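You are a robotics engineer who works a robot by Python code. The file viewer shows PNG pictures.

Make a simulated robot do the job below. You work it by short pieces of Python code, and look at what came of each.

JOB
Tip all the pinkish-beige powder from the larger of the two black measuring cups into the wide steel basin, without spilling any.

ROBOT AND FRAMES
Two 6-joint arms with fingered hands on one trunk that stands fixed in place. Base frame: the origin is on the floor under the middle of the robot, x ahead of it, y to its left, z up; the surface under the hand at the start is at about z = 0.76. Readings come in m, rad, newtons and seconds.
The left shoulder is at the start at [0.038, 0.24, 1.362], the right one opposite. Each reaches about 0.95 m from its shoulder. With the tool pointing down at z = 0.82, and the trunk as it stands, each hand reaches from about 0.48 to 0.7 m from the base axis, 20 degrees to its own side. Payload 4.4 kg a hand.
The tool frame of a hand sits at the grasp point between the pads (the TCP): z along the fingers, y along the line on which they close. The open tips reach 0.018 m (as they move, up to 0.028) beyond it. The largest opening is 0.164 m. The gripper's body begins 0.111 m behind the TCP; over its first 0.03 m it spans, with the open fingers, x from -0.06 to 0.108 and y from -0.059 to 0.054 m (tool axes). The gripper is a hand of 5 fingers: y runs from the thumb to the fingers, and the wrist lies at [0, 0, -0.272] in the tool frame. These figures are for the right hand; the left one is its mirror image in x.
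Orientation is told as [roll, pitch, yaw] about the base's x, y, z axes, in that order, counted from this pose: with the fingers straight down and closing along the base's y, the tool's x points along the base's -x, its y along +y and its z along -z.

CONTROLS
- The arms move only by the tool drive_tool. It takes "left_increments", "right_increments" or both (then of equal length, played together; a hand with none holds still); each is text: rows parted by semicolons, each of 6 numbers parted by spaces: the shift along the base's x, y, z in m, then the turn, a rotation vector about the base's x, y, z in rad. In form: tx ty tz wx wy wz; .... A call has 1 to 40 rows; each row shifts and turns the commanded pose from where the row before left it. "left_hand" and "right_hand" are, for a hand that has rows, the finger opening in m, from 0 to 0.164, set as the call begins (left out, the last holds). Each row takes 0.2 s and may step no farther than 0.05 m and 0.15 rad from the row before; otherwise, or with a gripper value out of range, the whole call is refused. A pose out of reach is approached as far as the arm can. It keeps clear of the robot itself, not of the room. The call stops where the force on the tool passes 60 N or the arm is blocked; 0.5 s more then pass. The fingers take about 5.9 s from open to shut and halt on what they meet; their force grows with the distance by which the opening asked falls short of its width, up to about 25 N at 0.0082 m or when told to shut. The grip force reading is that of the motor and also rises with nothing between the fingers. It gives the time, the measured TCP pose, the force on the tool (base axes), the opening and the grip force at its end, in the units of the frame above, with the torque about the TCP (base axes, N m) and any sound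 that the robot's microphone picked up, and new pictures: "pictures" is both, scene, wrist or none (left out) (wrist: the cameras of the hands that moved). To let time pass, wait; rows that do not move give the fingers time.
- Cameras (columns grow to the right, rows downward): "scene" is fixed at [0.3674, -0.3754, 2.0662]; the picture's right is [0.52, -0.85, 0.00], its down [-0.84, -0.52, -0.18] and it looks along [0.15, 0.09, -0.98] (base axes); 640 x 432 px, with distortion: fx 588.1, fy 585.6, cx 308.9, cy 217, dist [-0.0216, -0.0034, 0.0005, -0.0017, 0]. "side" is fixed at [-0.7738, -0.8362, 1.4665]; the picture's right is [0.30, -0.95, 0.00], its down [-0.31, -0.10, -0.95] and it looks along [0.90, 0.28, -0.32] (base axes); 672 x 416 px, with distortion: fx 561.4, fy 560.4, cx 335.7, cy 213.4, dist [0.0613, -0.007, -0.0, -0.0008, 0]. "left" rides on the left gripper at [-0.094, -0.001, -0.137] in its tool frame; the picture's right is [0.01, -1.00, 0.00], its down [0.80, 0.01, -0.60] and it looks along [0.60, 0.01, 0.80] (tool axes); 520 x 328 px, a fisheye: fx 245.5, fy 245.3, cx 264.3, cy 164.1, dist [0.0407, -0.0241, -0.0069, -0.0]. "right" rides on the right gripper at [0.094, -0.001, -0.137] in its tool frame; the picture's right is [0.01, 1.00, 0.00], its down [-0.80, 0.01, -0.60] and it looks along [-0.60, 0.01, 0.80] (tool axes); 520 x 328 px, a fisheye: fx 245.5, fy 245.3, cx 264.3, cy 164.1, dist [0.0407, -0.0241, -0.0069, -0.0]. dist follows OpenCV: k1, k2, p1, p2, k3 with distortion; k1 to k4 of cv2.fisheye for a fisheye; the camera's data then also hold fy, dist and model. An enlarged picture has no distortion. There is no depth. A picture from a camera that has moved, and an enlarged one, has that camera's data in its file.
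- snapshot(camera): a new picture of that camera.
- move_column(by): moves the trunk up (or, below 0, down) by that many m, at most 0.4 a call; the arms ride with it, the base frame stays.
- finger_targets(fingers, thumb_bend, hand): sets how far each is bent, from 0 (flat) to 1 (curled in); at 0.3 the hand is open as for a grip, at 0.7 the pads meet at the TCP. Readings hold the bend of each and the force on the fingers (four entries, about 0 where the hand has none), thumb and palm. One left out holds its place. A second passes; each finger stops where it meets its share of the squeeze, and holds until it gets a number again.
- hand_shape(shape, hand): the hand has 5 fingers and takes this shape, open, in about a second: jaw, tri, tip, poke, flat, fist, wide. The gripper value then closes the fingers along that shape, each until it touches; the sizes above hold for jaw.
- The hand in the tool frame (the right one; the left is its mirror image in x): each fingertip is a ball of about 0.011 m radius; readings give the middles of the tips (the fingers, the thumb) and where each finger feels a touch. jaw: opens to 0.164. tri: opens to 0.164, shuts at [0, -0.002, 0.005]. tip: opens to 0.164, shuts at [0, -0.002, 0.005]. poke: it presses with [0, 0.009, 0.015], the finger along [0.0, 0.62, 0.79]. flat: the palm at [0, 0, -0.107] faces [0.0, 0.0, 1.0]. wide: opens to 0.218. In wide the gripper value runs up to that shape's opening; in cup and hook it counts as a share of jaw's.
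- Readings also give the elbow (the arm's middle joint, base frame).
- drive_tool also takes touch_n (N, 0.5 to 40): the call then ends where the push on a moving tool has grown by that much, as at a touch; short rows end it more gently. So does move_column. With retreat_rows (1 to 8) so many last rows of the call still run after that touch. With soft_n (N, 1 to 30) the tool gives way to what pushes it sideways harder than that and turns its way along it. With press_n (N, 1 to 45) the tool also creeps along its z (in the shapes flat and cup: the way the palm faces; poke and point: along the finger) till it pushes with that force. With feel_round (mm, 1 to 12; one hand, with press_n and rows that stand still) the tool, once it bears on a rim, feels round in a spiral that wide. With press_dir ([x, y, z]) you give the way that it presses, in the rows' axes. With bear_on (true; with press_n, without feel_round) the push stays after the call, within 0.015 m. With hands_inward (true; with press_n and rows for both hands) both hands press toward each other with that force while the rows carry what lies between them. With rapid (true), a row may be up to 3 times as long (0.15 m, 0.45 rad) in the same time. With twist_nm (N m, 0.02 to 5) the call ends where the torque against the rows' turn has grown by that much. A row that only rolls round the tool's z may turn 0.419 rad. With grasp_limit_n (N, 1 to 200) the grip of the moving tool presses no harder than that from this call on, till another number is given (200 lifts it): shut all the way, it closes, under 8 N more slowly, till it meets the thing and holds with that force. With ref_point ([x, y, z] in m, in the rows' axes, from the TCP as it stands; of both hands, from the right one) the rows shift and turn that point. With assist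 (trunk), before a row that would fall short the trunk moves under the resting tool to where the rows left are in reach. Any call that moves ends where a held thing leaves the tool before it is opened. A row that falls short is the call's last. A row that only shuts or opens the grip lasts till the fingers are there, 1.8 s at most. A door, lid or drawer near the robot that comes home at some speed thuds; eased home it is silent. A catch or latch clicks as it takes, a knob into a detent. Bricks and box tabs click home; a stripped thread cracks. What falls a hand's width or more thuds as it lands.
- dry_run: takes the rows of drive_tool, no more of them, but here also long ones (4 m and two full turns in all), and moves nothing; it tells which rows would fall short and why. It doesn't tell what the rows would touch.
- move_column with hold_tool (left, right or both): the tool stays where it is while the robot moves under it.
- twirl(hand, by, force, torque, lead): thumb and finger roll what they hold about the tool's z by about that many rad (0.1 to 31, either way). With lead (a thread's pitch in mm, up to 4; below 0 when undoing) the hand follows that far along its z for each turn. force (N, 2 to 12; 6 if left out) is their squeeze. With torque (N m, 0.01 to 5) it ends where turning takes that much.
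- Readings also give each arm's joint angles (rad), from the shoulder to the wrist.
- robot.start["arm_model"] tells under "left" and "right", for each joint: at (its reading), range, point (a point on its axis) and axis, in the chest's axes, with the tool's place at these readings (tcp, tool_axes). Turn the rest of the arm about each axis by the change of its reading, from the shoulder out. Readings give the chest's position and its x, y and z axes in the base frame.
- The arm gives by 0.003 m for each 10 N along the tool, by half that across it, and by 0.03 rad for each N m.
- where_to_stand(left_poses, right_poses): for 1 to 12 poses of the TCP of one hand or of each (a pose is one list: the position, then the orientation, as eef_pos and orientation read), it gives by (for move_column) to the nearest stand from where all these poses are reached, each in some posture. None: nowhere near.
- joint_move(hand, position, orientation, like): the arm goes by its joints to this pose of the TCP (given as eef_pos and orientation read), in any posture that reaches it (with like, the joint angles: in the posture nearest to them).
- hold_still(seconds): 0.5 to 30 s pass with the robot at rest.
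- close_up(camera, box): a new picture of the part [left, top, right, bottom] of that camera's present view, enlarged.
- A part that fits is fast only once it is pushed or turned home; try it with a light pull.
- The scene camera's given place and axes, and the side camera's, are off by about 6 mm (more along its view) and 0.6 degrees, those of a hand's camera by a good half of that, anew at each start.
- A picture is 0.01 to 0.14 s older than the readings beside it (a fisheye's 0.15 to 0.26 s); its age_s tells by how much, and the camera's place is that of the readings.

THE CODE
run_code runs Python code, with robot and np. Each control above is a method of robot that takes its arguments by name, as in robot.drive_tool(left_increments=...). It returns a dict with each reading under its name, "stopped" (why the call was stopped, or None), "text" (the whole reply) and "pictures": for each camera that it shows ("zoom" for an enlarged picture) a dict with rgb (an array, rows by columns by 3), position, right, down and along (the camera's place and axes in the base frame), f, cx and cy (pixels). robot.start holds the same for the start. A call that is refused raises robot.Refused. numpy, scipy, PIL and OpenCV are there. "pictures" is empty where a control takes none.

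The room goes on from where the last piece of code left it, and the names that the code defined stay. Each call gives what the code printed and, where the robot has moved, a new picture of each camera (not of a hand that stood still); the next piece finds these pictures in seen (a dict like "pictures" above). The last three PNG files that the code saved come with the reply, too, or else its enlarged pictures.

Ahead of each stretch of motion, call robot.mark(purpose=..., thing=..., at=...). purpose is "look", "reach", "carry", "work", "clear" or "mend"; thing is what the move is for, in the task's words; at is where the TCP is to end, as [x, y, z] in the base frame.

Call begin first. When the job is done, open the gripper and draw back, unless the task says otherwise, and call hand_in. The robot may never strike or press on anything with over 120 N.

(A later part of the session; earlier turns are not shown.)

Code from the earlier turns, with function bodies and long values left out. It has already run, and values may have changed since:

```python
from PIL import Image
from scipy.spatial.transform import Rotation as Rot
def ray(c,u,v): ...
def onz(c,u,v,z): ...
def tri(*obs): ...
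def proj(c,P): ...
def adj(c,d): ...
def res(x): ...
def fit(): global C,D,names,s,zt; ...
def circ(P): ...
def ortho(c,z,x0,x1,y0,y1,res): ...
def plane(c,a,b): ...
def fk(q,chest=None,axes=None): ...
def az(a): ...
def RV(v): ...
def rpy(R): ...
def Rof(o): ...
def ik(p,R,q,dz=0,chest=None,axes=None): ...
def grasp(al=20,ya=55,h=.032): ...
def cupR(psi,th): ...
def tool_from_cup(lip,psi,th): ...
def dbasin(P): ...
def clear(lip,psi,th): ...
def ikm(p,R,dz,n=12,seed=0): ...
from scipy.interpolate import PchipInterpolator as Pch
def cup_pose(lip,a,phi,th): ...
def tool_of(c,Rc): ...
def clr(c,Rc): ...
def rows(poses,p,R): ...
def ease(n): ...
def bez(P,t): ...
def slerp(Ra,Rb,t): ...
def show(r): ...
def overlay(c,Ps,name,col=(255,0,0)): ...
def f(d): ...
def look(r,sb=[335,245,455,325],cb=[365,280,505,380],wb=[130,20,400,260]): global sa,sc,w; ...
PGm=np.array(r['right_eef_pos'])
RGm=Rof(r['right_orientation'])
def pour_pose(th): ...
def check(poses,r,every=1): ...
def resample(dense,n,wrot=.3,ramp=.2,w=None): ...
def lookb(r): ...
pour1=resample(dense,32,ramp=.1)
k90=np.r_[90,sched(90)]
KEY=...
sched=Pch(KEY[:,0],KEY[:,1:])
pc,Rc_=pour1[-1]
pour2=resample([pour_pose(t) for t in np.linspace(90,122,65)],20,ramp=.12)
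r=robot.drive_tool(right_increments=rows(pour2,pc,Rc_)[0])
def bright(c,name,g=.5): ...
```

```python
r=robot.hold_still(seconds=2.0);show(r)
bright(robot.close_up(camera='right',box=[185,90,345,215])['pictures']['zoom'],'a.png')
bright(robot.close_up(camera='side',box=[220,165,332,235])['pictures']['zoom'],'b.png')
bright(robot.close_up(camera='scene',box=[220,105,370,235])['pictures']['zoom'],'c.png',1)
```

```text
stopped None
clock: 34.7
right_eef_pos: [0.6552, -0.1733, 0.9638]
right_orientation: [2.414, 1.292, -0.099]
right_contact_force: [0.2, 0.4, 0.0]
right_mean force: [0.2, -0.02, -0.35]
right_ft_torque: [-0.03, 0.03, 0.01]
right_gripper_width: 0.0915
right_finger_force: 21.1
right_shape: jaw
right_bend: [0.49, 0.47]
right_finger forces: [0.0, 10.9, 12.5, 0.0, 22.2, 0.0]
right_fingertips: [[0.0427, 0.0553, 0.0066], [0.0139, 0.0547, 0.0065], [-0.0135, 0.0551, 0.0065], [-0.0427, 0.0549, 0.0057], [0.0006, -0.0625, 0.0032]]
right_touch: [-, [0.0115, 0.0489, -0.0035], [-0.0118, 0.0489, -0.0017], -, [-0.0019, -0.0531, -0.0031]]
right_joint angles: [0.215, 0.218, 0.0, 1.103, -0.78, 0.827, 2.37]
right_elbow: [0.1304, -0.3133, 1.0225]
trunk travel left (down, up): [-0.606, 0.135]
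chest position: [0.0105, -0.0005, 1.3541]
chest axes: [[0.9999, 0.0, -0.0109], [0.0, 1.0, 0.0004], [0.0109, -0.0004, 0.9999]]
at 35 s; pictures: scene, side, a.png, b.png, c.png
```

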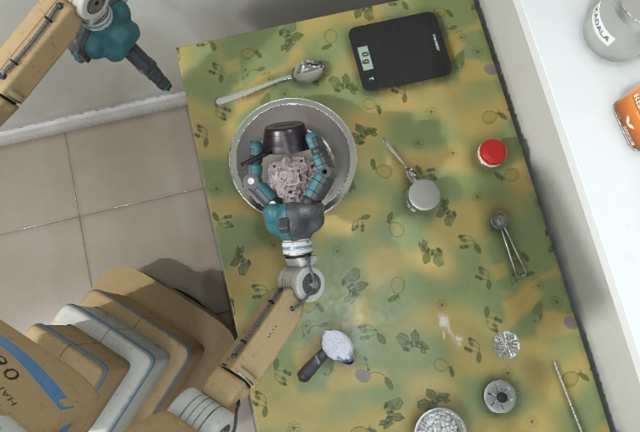

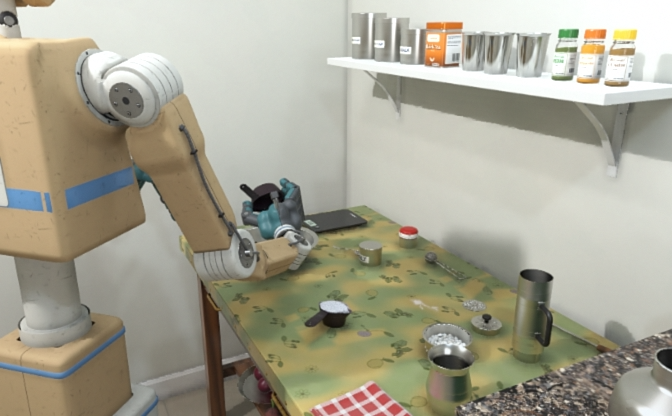

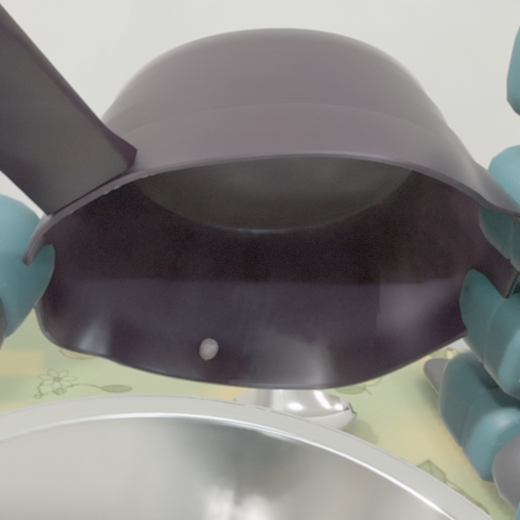

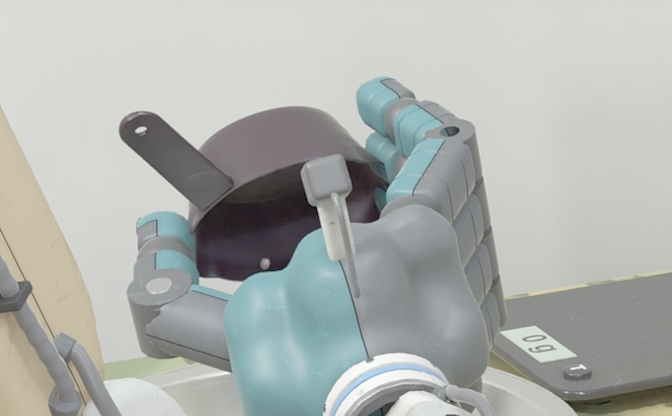

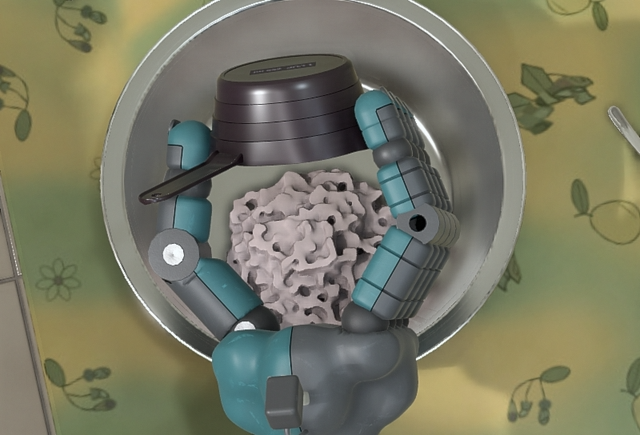

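```python
def pour_hi(t):
    p,R=pour_pose(t);return p+[0,0,.012*np.clip((t-122)/10,0,1)],R
pc,Rc_=pour2[-1]
pour3=resample([pour_hi(t) for t in np.linspace(122,142,41)],8,ramp=.2)
check(pour3,r)
robot.mark(purpose='work',thing='pinkish-beige powder into the wide steel basin',at=pour3[-1][0].round(3).tolist())
r=robot.drive_tool(right_increments=rows(pour3+[pour3[-1]]*3,pc,Rc_)[0]);show(r)
def look3():
    bright(robot.close_up(camera='scene',box=[200,95,400,285])['pictures']['zoom'],'c.png',1)
    bright(robot.close_up(camera='side',box=[190,155,370,295])['pictures']['zoom'],'b.png',.7)
    bright(robot.close_up(camera='right',box=[185,90,345,215])['pictures']['zoom'],'a.png')
look3()
```

```text
0 123 [ 0.653 -0.173  0.96 ] [ 0.23  0.22  1.06 -0.73  0.85  2.32] 0.0 [0.12 0.02]
1 126 [ 0.651 -0.173  0.969] [ 0.23  0.2   1.06 -0.67  0.86  2.27] 0.0 [0.128 0.021]
2 128 [ 0.65  -0.174  0.978] [ 0.23  0.19  1.05 -0.6   0.88  2.21] 0.0 [0.137 0.022]
3 131 [ 0.648 -0.175  0.988] [ 0.23  0.18  1.04 -0.54  0.91  2.17] 0.0 [0.146 0.024]
4 135 [ 0.645 -0.176  0.995] [ 0.24  0.17  1.01 -0.48  0.96  2.11] 0.0 [0.153 0.024]
5 138 [ 0.642 -0.177  1.001] [ 0.25  0.16  0.97 -0.42  1.02  2.06] 0.0 [0.16  0.023]
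6 141 [ 0.639 -0.179  1.007] [ 0.27  0.15  0.93 -0.37  1.08  2.02] 0.0 [0.167 0.024]
7 142 [ 0.638 -0.179  1.009] [ 0.27  0.15  0.92 -0.36  1.1   2.01] 0.0 [0.169 0.024]
stopped None
clock: 37.0
right_eef_pos: [0.6379, -0.1819, 1.0182]
right_orientation: [2.913, 0.996, 0.269]
right_contact_force: [-0.5, 0.0, -0.7]
right_mean force: [-0.24, 0.27, -0.48]
right_ft_torque: [0.04, 0.01, 0.04]
right_gripper_width: 0.0915
right_finger_force: 20.9
right_shape: jaw
right_bend: [0.49, 0.47]
right_finger forces: [0.1, 10.9, 12.5, 0.0, 22.2, 0.0]
right_fingertips: [[0.0427, 0.0553, 0.0066], [0.0139, 0.0547, 0.0065], [-0.0135, 0.0551, 0.0065], [-0.0427, 0.0549, 0.0057], [0.0006, -0.0625, 0.0032]]
right_touch: [-, [0.0124, 0.0495, -0.0037], [-0.0125, 0.0489, -0.0013], -, [-0.0024, -0.053, -0.0036]]
right_joint angles: [0.246, 0.148, 0.0, 0.972, -0.377, 1.07, 2.025]
right_elbow: [0.1389, -0.2867, 1.0228]
right joints allow a turn about the tool's z of: [0.873, -4.887]
trunk travel left (down, up): [-0.606, 0.135]
chest position: [0.0106, -0.0003, 1.3541]
chest axes: [[0.9999, 0.0, -0.0109], [0.0, 1.0, 0.0002], [0.0109, -0.0002, 0.9999]]
at 37 s; pictures: scene, right, side, c.png, b.png, a.png
```

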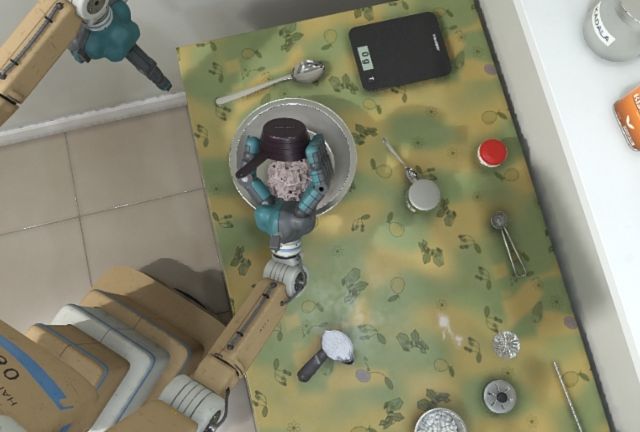

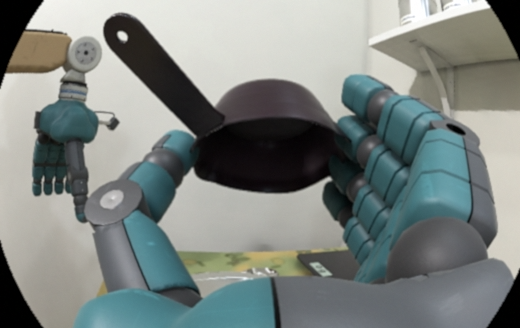

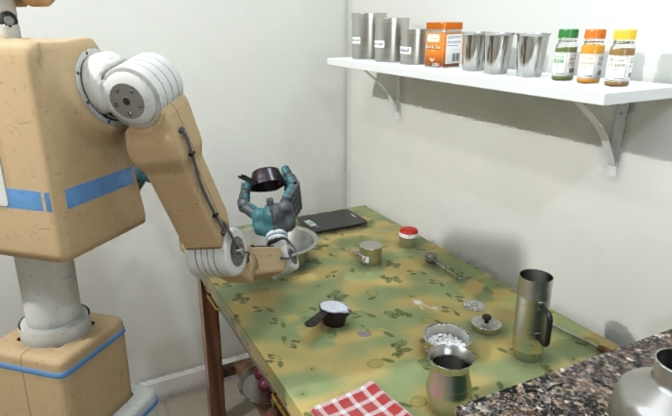

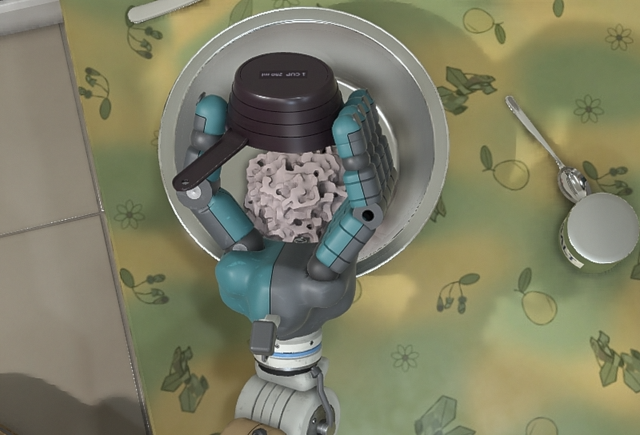

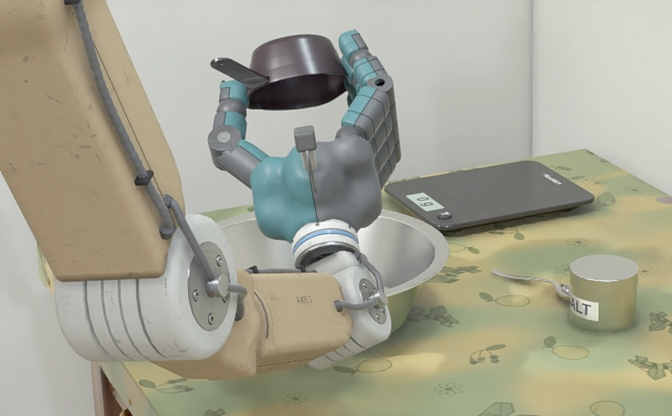

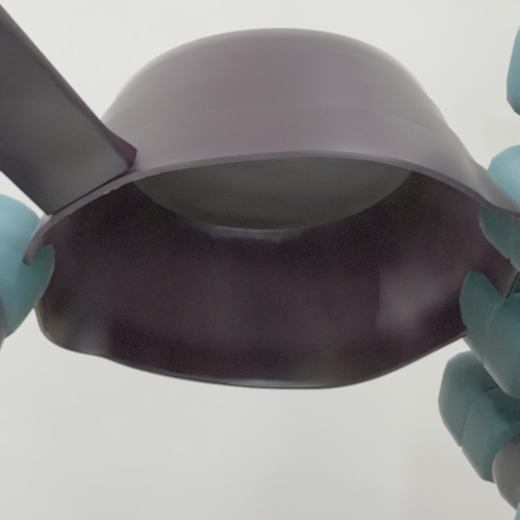

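```python
pm=np.array(r['right_eef_pos']);Rm=Rof(r['right_orientation']);qn=np.array(r['right_joint angles'])
kw=dict(chest=np.array(r['chest position']),axes=r['chest axes'])
qn=ik(pm,Rm,qn,**kw)[0]
pB=np.array([.615,-.28,.935]);qB=ik(pB,RGm,np.array([.52,.42,0,1.37,-2.46,1.63,.78]),**kw)[0]
HOV=PGm+[0,0,.02]
d1=[(bez([pm,pm+[.005,0,-.03],pB+[.02,.07,.005],pB],t),fk(qn+(qB-qn)*(1-(1-t)**1.3),**kw)[1]) for t in np.linspace(0,1,80)]
d1=[(p,Rot.from_matrix(R).as_matrix()) for p,R in d1]
d2=[(bez([pB,pB+[-.04,-.14,-.01],HOV+[0,0,.11],HOV],t),RGm) for t in np.linspace(0,1,60)[1:]]
back=resample(d1+d2,40,wrot=.24,ramp=.1)
check(back,r,2);print(rows(back,pm,Rm)[1:])
print(robot.dry_run(right_increments=rows(back,pm,Rm)[0])['text'])
```

```text
0 142 [ 0.638 -0.181  1.009] [ 0.28  0.16  0.91 -0.37  1.1   2.01] 0.0 [0.168 0.024]
2 140 [ 0.639 -0.182  1.006] [ 0.33  0.2   0.81 -0.42  1.2   1.94] 0.0 [0.161 0.024]
4 135 [ 0.64  -0.184  1.002] [ 0.45  0.26  0.61 -0.52  1.37  1.79] 0.0 [0.152 0.023]
6 126 [ 0.642 -0.186  0.997] [ 0.63  0.31  0.28 -0.65  1.58  1.56] 0.0 [0.142 0.026]
8 115 [ 0.643 -0.189  0.992] [ 0.71  0.36  0.19 -0.81  1.64  1.37] 0.007 [0.113 0.041]
10 104 [ 0.643 -0.193  0.987] [ 0.75  0.41  0.19 -0.97  1.65  1.21] 0.011 [0.088 0.063]
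12 91 [ 0.643 -0.196  0.982] [ 0.8   0.44  0.19 -1.14  1.65  1.05] 0.01 [0.068 0.08 ]
14 78 [ 0.643 -0.201  0.976] [ 0.85  0.47  0.19 -1.31  1.64  0.89] 0.005 [0.054 0.078]
16 65 [ 0.641 -0.206  0.971] [ 0.79  0.49  0.43 -1.46  1.6   0.87] 0.0 [0.046 0.081]
18 51 [ 0.639 -0.213  0.965] [ 0.72  0.5   0.7  -1.63  1.57  0.88] 0.0 [0.046 0.081]
20 38 [ 0.635 -0.222  0.958] [ 0.67  0.5   0.91 -1.82  1.57  0.86] 0.0 [0.057 0.076]
22 24 [ 0.631 -0.234  0.952] [ 0.63  0.49  1.09 -2.02  1.6   0.84] 0.0 [0.065 0.07 ]
24 10 [ 0.625 -0.251  0.945] [ 0.6   0.46  1.26 -2.25  1.64  0.79] 0.0 [0.058 0.063]
26 0 [ 0.614 -0.285  0.941] [ 0.55  0.47  1.36 -2.39  1.68  0.72] 0.0 [0.06  0.061]
28 0 [ 0.595 -0.347  0.937] [ 0.49  0.6   1.35 -2.27  1.64  0.67] 0.0 [0.058 0.077]
30 0 [ 0.574 -0.408  0.933] [ 0.44  0.72  1.31 -2.15  1.6   0.58] 0.0 [0.095 0.1  ]
32 0 [ 0.553 -0.469  0.924] [ 0.4   0.82  1.22 -2.05  1.55  0.47] 0.0 [0.114 0.109]
34 0 [ 0.531 -0.527  0.905] [ 0.38  0.89  1.08 -1.98  1.49  0.32] 0.0 [0.095 0.089]
36 0 [ 0.516 -0.567  0.864] [ 0.4   0.88  0.86 -1.97  1.42  0.13] 0.0 [0.054 0.049]
38 0 [ 0.513 -0.574  0.833] [ 0.44  0.84  0.71 -1.99  1.36  0.03] 0.0 [0.023 0.017]
39 0 [ 0.513 -0.574  0.829] [ 0.45  0.84  0.69 -2.    1.36  0.02] 0.0 [0.019 0.013]
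(np.float64(0.03236355180875085), np.float64(0.1342723936050846))
right hand would fall short: row 9, 10, 11, 12, 13, 14, 15, 16, 17, 18, 19, 32, 33, 34, 35, 36, 37, 38, 39 (row 9: the arm is stretched; short by 0.006 m and 0.14 rad; another posture of the arm reaches the last pose; with assist the robot looks for a place from which the rows are in reach)
right fingertips at the last pose, as now bent (base frame): [[0.444, -0.58, 0.802], [0.459, -0.558, 0.812], [0.474, -0.536, 0.822], [0.489, -0.513, 0.832], [0.564, -0.614, 0.82]]
at 37 s; pictures: scene, side
```

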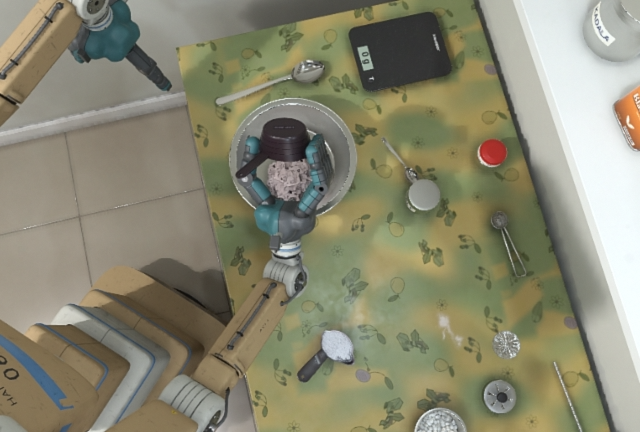

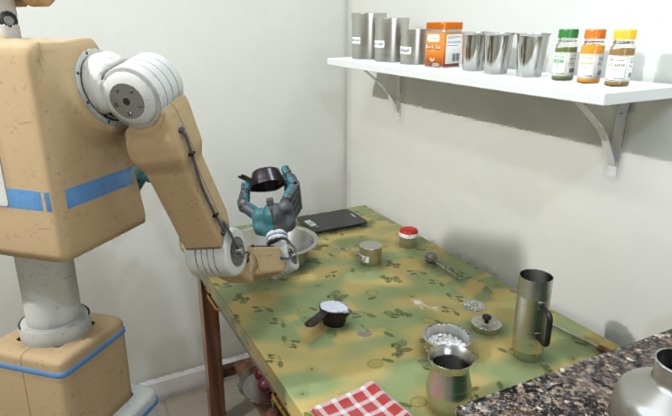

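```python
def qpath(t):
    u=1-(1-t)**1.3;q=qn+(qB-qn)*u;q[5]-=.38*np.sin(np.pi*u**.8);return q
d1=[(bez([pm,pm+[0,0,-.025],pB+[.015,.07,.005],pB],t),Rot.from_matrix(fk(qpath(t),**kw)[1]).as_matrix()) for t in np.linspace(0,1,80)]
back=resample(d1+d2,40,wrot=.24,ramp=.1)
check(back,r,2);print(rows(back,pm,Rm)[1:])
print(robot.dry_run(right_increments=rows(back,pm,Rm)[0])['text'])
```

```text
0 141 [ 0.638 -0.181  1.009] [ 0.26  0.16  0.94 -0.37  1.08  2.02] 0.0 [0.168 0.025]
2 136 [ 0.637 -0.182  1.007] [ 0.23  0.18  1.02 -0.46  1.    1.99] 0.0 [0.161 0.033]
4 128 [ 0.638 -0.184  1.003] [ 0.22  0.24  1.09 -0.61  0.95  1.91] 0.0 [0.151 0.044]
6 118 [ 0.638 -0.187  0.998] [ 0.22  0.29  1.12 -0.74  0.94  1.8 ] 0.0 [0.143 0.052]
8 109 [ 0.638 -0.19   0.994] [ 0.24  0.33  1.13 -0.86  0.97  1.67] 0.0 [0.122 0.063]
10 99 [ 0.637 -0.194  0.989] [ 0.27  0.38  1.13 -0.98  1.01  1.53] 0.0 [0.093 0.077]
12 88 [ 0.637 -0.198  0.984] [ 0.3   0.42  1.13 -1.1   1.06  1.39] 0.0 [0.069 0.079]
14 77 [ 0.636 -0.202  0.978] [ 0.34  0.46  1.13 -1.23  1.11  1.26] 0.0 [0.051 0.078]
16 65 [ 0.635 -0.207  0.973] [ 0.38  0.49  1.15 -1.38  1.18  1.15] 0.0 [0.039 0.081]
18 53 [ 0.633 -0.214  0.967] [ 0.41  0.51  1.18 -1.55  1.25  1.06] 0.0 [0.037 0.082]
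20 41 [ 0.631 -0.222  0.96 ] [ 0.45  0.52  1.22 -1.74  1.33  0.98] 0.0 [0.049 0.079]
22 27 [ 0.628 -0.232  0.954] [ 0.49  0.51  1.28 -1.95  1.44  0.91] 0.0 [0.068 0.074]
24 14 [ 0.624 -0.247  0.947] [ 0.53  0.48  1.33 -2.18  1.56  0.83] 0.0 [0.059 0.062]
26 0 [ 0.618 -0.272  0.942] [ 0.56  0.45  1.36 -2.41  1.68  0.74] 0.0 [0.06  0.057]
28 0 [ 0.599 -0.336  0.938] [ 0.5   0.58  1.36 -2.29  1.65  0.68] 0.0 [0.057 0.074]
30 0 [ 0.577 -0.4    0.934] [ 0.45  0.71  1.32 -2.16  1.61  0.6 ] 0.0 [0.088 0.095]
32 0 [ 0.555 -0.463  0.925] [ 0.4   0.81  1.23 -2.05  1.55  0.48] 0.0 [0.115 0.11 ]
34 0 [ 0.533 -0.523  0.907] [ 0.38  0.88  1.09 -1.98  1.49  0.33] 0.0 [0.097 0.091]
36 0 [ 0.516 -0.566  0.866] [ 0.4   0.88  0.86 -1.97  1.42  0.13] 0.0 [0.056 0.05 ]
38 0 [ 0.513 -0.574  0.833] [ 0.44  0.84  0.71 -1.99  1.36  0.03] 0.0 [0.023 0.018]
39 0 [ 0.513 -0.574  0.829] [ 0.45  0.84  0.69 -2.    1.36  0.02] 0.0 [0.019 0.013]
(np.float64(0.033701380821812295), np.float64(0.13987958777253487))
every row is in reach
right fingertips at the last pose, as now bent (base frame): [[0.444, -0.58, 0.802], [0.459, -0.558, 0.812], [0.474, -0.536, 0.821], [0.489, -0.513, 0.831], [0.564, -0.614, 0.82]]
at 37 s; pictures: scene, side
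```

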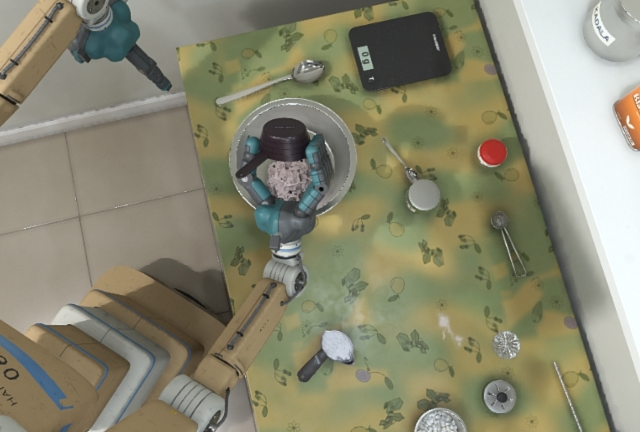

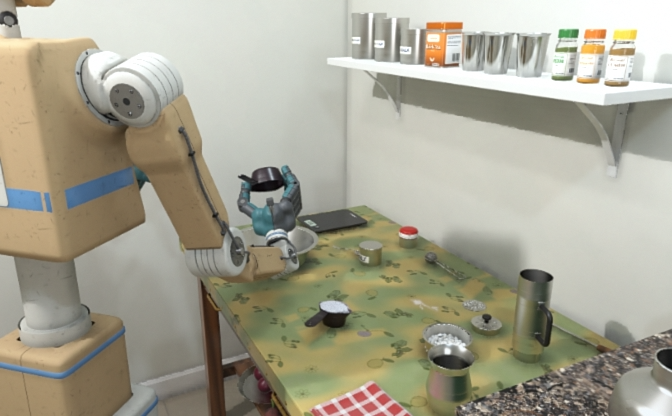

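```python
W=np.array([p+R@[0,0,-.272] for p,R in back]);dmin=np.linalg.norm(W-[.375,-.464,.79],axis=1).min();print(dmin);assert dmin>.14
robot.mark(purpose='carry',thing='larger black measuring cup',at=PGm.round(3).tolist())
r=robot.drive_tool(right_increments=rows(back,pm,Rm)[0]);show(r);print(HOV,rpy(RGm))
look(r,cb=[190,85,450,365])
```

```text
0.1852954904687671
stopped None
clock: 45.5
right_eef_pos: [0.5108, -0.5803, 0.8222]
right_orientation: [0.0, -0.348, 0.976]
right_contact_force: [0.0, -0.2, -1.3]
right_ft_torque: [-0.01, 0.0, 0.01]
right_gripper_width: 0.0915
right_finger_force: 20.8
right_shape: jaw
right_bend: [0.49, 0.47]
right_finger forces: [0.1, 10.6, 12.5, 0.1, 22.2, 0.0]
right_fingertips: [[0.0427, 0.0553, 0.0066], [0.0139, 0.0547, 0.0065], [-0.0135, 0.0551, 0.0065], [-0.0427, 0.0549, 0.0057], [0.0006, -0.0625, 0.0032]]
right_touch: [-, [0.0121, 0.049, -0.0028], [-0.0129, 0.0493, -0.0012], -, [-0.0019, -0.0533, -0.0033]]
right_joint angles: [0.393, 0.848, 0.0, 0.806, -1.984, 1.367, 0.087]
right_elbow: [0.1716, -0.4996, 1.1559]
right joints allow a turn about the tool's z of: [2.967, -2.967]
trunk travel left (down, up): [-0.606, 0.135]
chest position: [0.0096, -0.0033, 1.3536]
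chest axes: [[0.9999, 0.0, -0.0108], [0.0001, 1.0, 0.0026], [0.0108, -0.0026, 0.9999]]
[ 0.5106 -0.5805  0.8226] [-0.001 -0.35   0.98 ]
at 45 s; pictures: scene, right, side, 087_zoom.png, 088_zoom.png, 089_zoom.png
```

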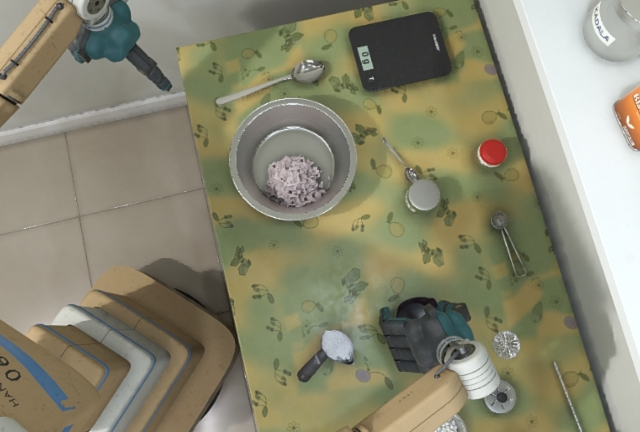

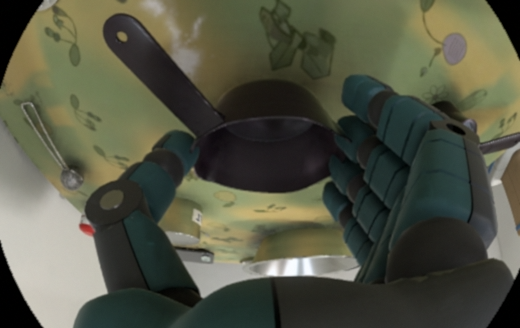

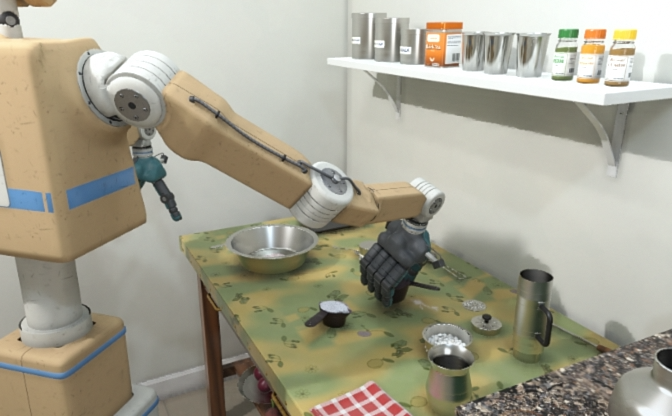

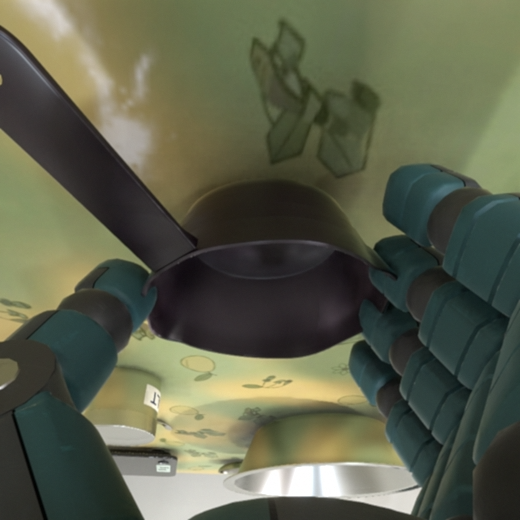

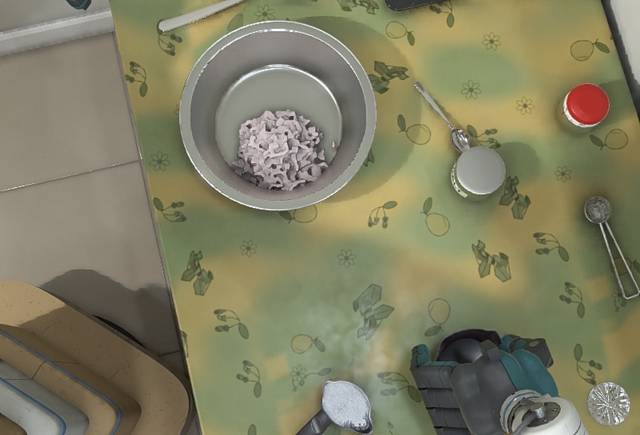

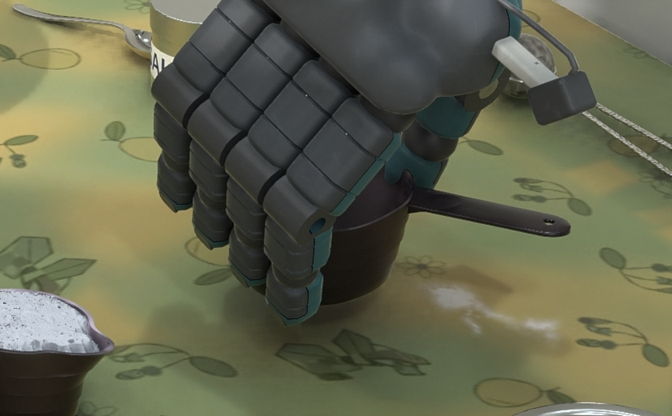

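```python
robot.mark(purpose='carry',thing='larger black measuring cup',at=PGm.round(3).tolist())
r=robot.drive_tool(right_increments='; '.join('0 0 %.4f 0 0 0'%-d for d in(.004,.005,.005,.003,.002,.001,.001)),touch_n=3);show(r)
```

```text
stopped stopped in row 7 (right hand): the force on the tool changed by as much as was asked; the commanded pose now lies on the row's line, as far along as the tool got
clock: 47.7
right_eef_pos: [0.5104, -0.5804, 0.8016]
right_orientation: [-0.001, -0.347, 0.975]
right_contact_force: [0.9, 0.7, 0.5]
right_ft_torque: [0.01, 0.0, 0.0]
right_gripper_width: 0.0913
right_finger_force: 20.5
right_shape: jaw
right_bend: [0.49, 0.47]
right_finger forces: [0.0, 11.4, 12.5, 0.0, 22.9, 0.0]
right_fingertips: [[0.0427, 0.0553, 0.0066], [0.0139, 0.0547, 0.0065], [-0.0135, 0.0551, 0.0065], [-0.0427, 0.0549, 0.0057], [-0.0005, -0.0622, 0.0029]]
right_touch: [-, [0.0109, 0.0487, -0.0035], [-0.0119, 0.0486, -0.0012], -, [-0.0023, -0.0523, -0.0032]]
right_joint angles: [0.422, 0.82, 0.0, 0.716, -2.004, 1.33, 0.03]
right_elbow: [0.1828, -0.4868, 1.1525]
right joints allow a turn about the tool's z of: [2.967, -2.967]
trunk travel left (down, up): [-0.606, 0.135]
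chest position: [0.0096, -0.0031, 1.3536]
chest axes: [[0.9999, 0.0, -0.0108], [0.0, 1.0, 0.0024], [0.0108, -0.0024, 0.9999]]
stopped in row 7 (right hand): the force on the tool changed by as much as was asked; the commanded pose now lies on the row's line, as far along as the tool got
at 48 s; pictures: scene, right, side
```

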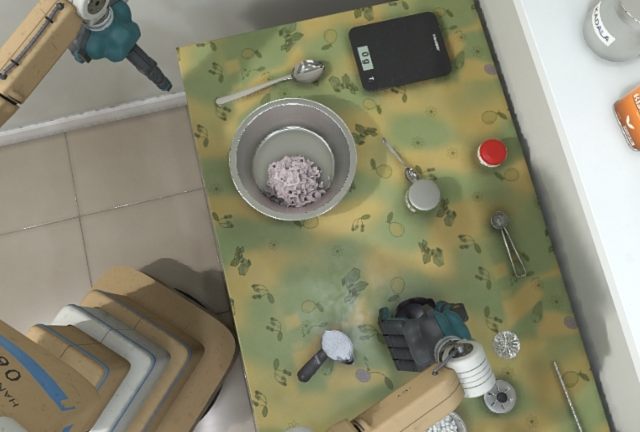

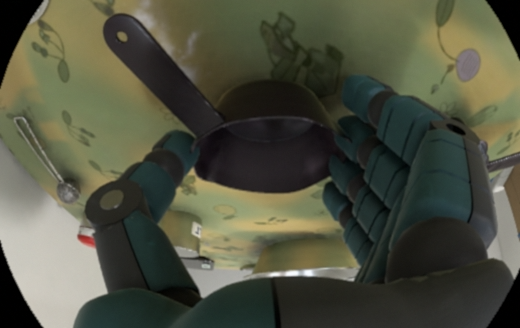

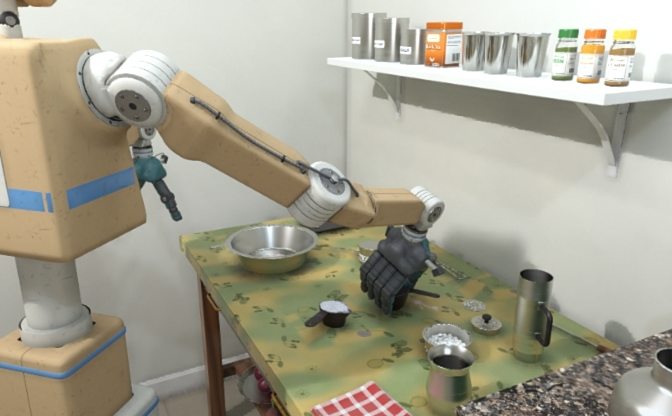

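```python
pm=np.array(r['right_eef_pos']);Rm=Rof(r['right_orientation']);END=pm-.21*Rm[:,2]
robot.mark(purpose='clear',thing='larger black measuring cup',at=END.round(3).tolist())
r=robot.drive_tool(right_increments='; '.join(['0 0 0 0 0 0']*7),right_hand=0.14);print(r['right_gripper_width'],r['right_finger forces'],r['stopped'])
assert r['right_gripper_width']>.118
r=robot.drive_tool(right_increments=rows([(pm+(END-pm)*t,Rm) for t in ease(10)],pm,Rm)[0]);show(r)
e1=robot.close_up(camera='scene',box=[380,280,487,360])['pictures']['zoom'];bright(e1,'a.png',.7)
e4=robot.close_up(camera='scene',box=[195,90,395,230])['pictures']['zoom'];bright(e4,'b.png',1)
e5=robot.close_up(camera='side',box=[210,210,340,290])['pictures']['zoom'];bright(e5,'c.png',1)
```

```text
0.1391 [0.0, 0.0, 0.0, 0.0, 0.0, 0.1] None
stopped None
clock: 54.0
right_eef_pos: [0.4718, -0.6371, 0.9985]
right_orientation: [0.001, -0.347, 0.975]
right_contact_force: [0.2, -0.2, -0.2]
right_ft_torque: [-0.01, 0.01, -0.01]
right_gripper_width: 0.1391
right_finger_force: 0.0
right_shape: jaw
right_bend: [0.36, 0.36]
right_finger forces: [0.1, 0.1, 0.0, 0.0, 0.0, 0.0]
right_fingertips: [[0.0426, 0.0807, 0.0059], [0.0141, 0.081, 0.0058], [-0.0134, 0.0815, 0.0059], [-0.0434, 0.0806, 0.0062], [0.0, -0.0854, 0.0031]]
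right_joint angles: [0.283, 1.213, 0.0, 1.093, -1.66, 1.564, 0.243]
right_elbow: [0.1134, -0.5699, 1.2475]
right joints allow a turn about the tool's z of: [2.793, -3.142]
trunk travel left (down, up): [-0.606, 0.135]
chest position: [0.0094, -0.0041, 1.3533]
chest axes: [[0.9999, 0.0, -0.0104], [0.0, 1.0, 0.003], [0.0104, -0.003, 0.9999]]
at 54 s; pictures: scene, right, side, a.png, b.png, c.png
```

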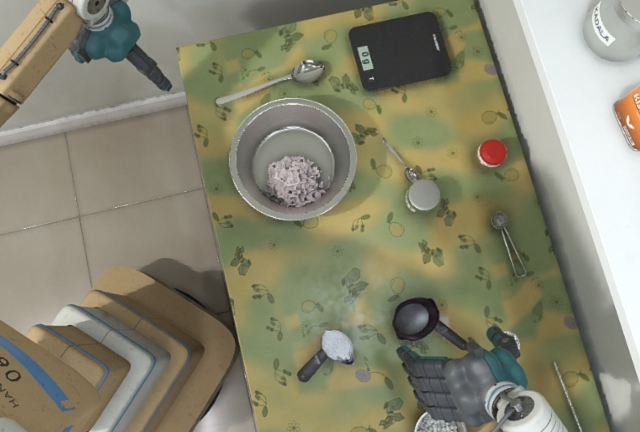

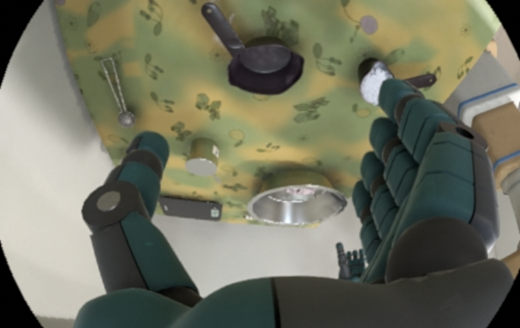

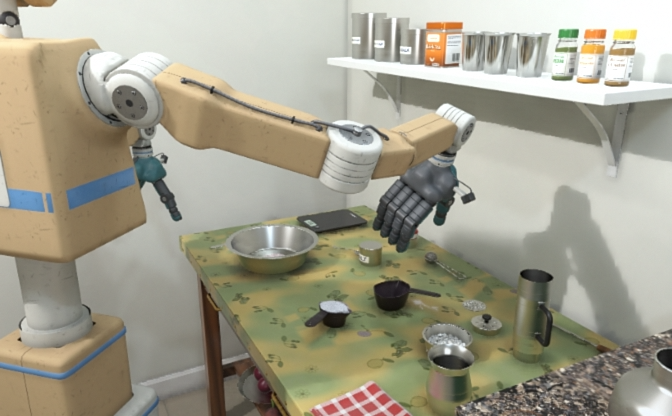

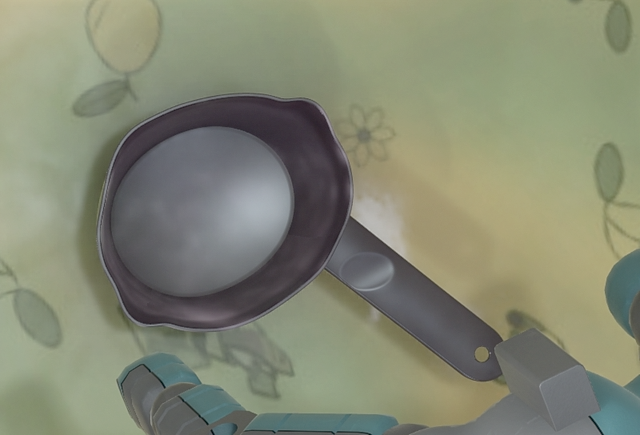

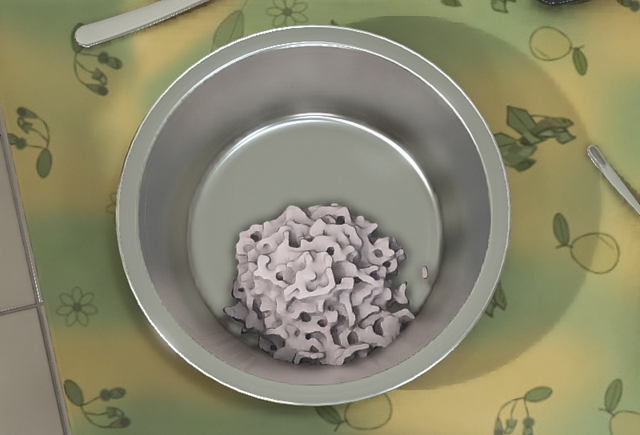

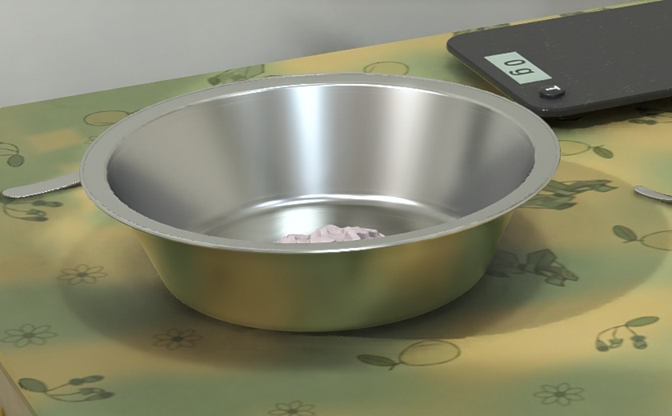

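```python
robot.close_up(camera='scene',box=[200,195,410,335])
robot.close_up(camera='scene',box=[70,130,270,350])
robot.close_up(camera='side',box=[280,200,620,416])
```

```text
at 54 s; pictures: 099_zoom.png, 100_zoom.png, 101_zoom.png
```

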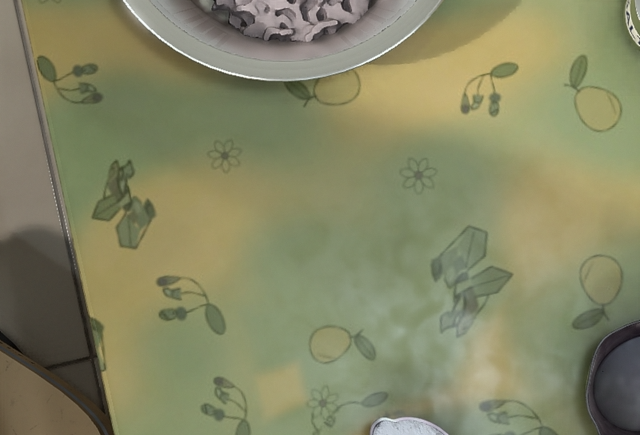

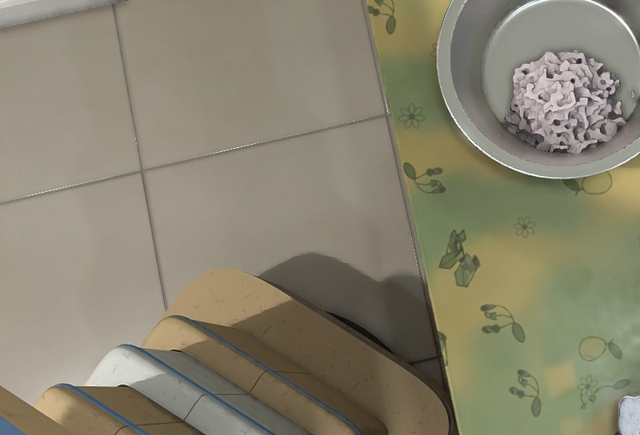

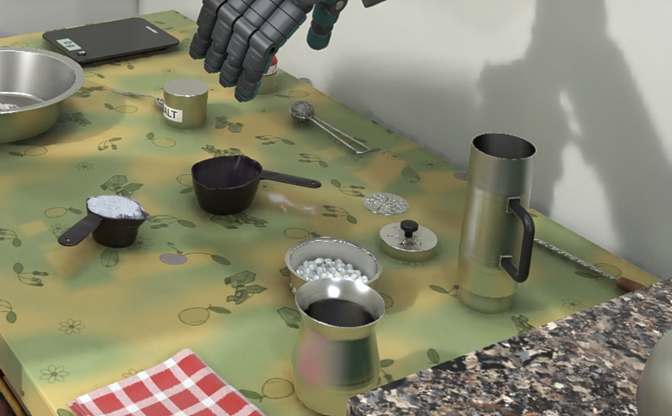

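Request:
hand_in()

```text
Handed in.
```

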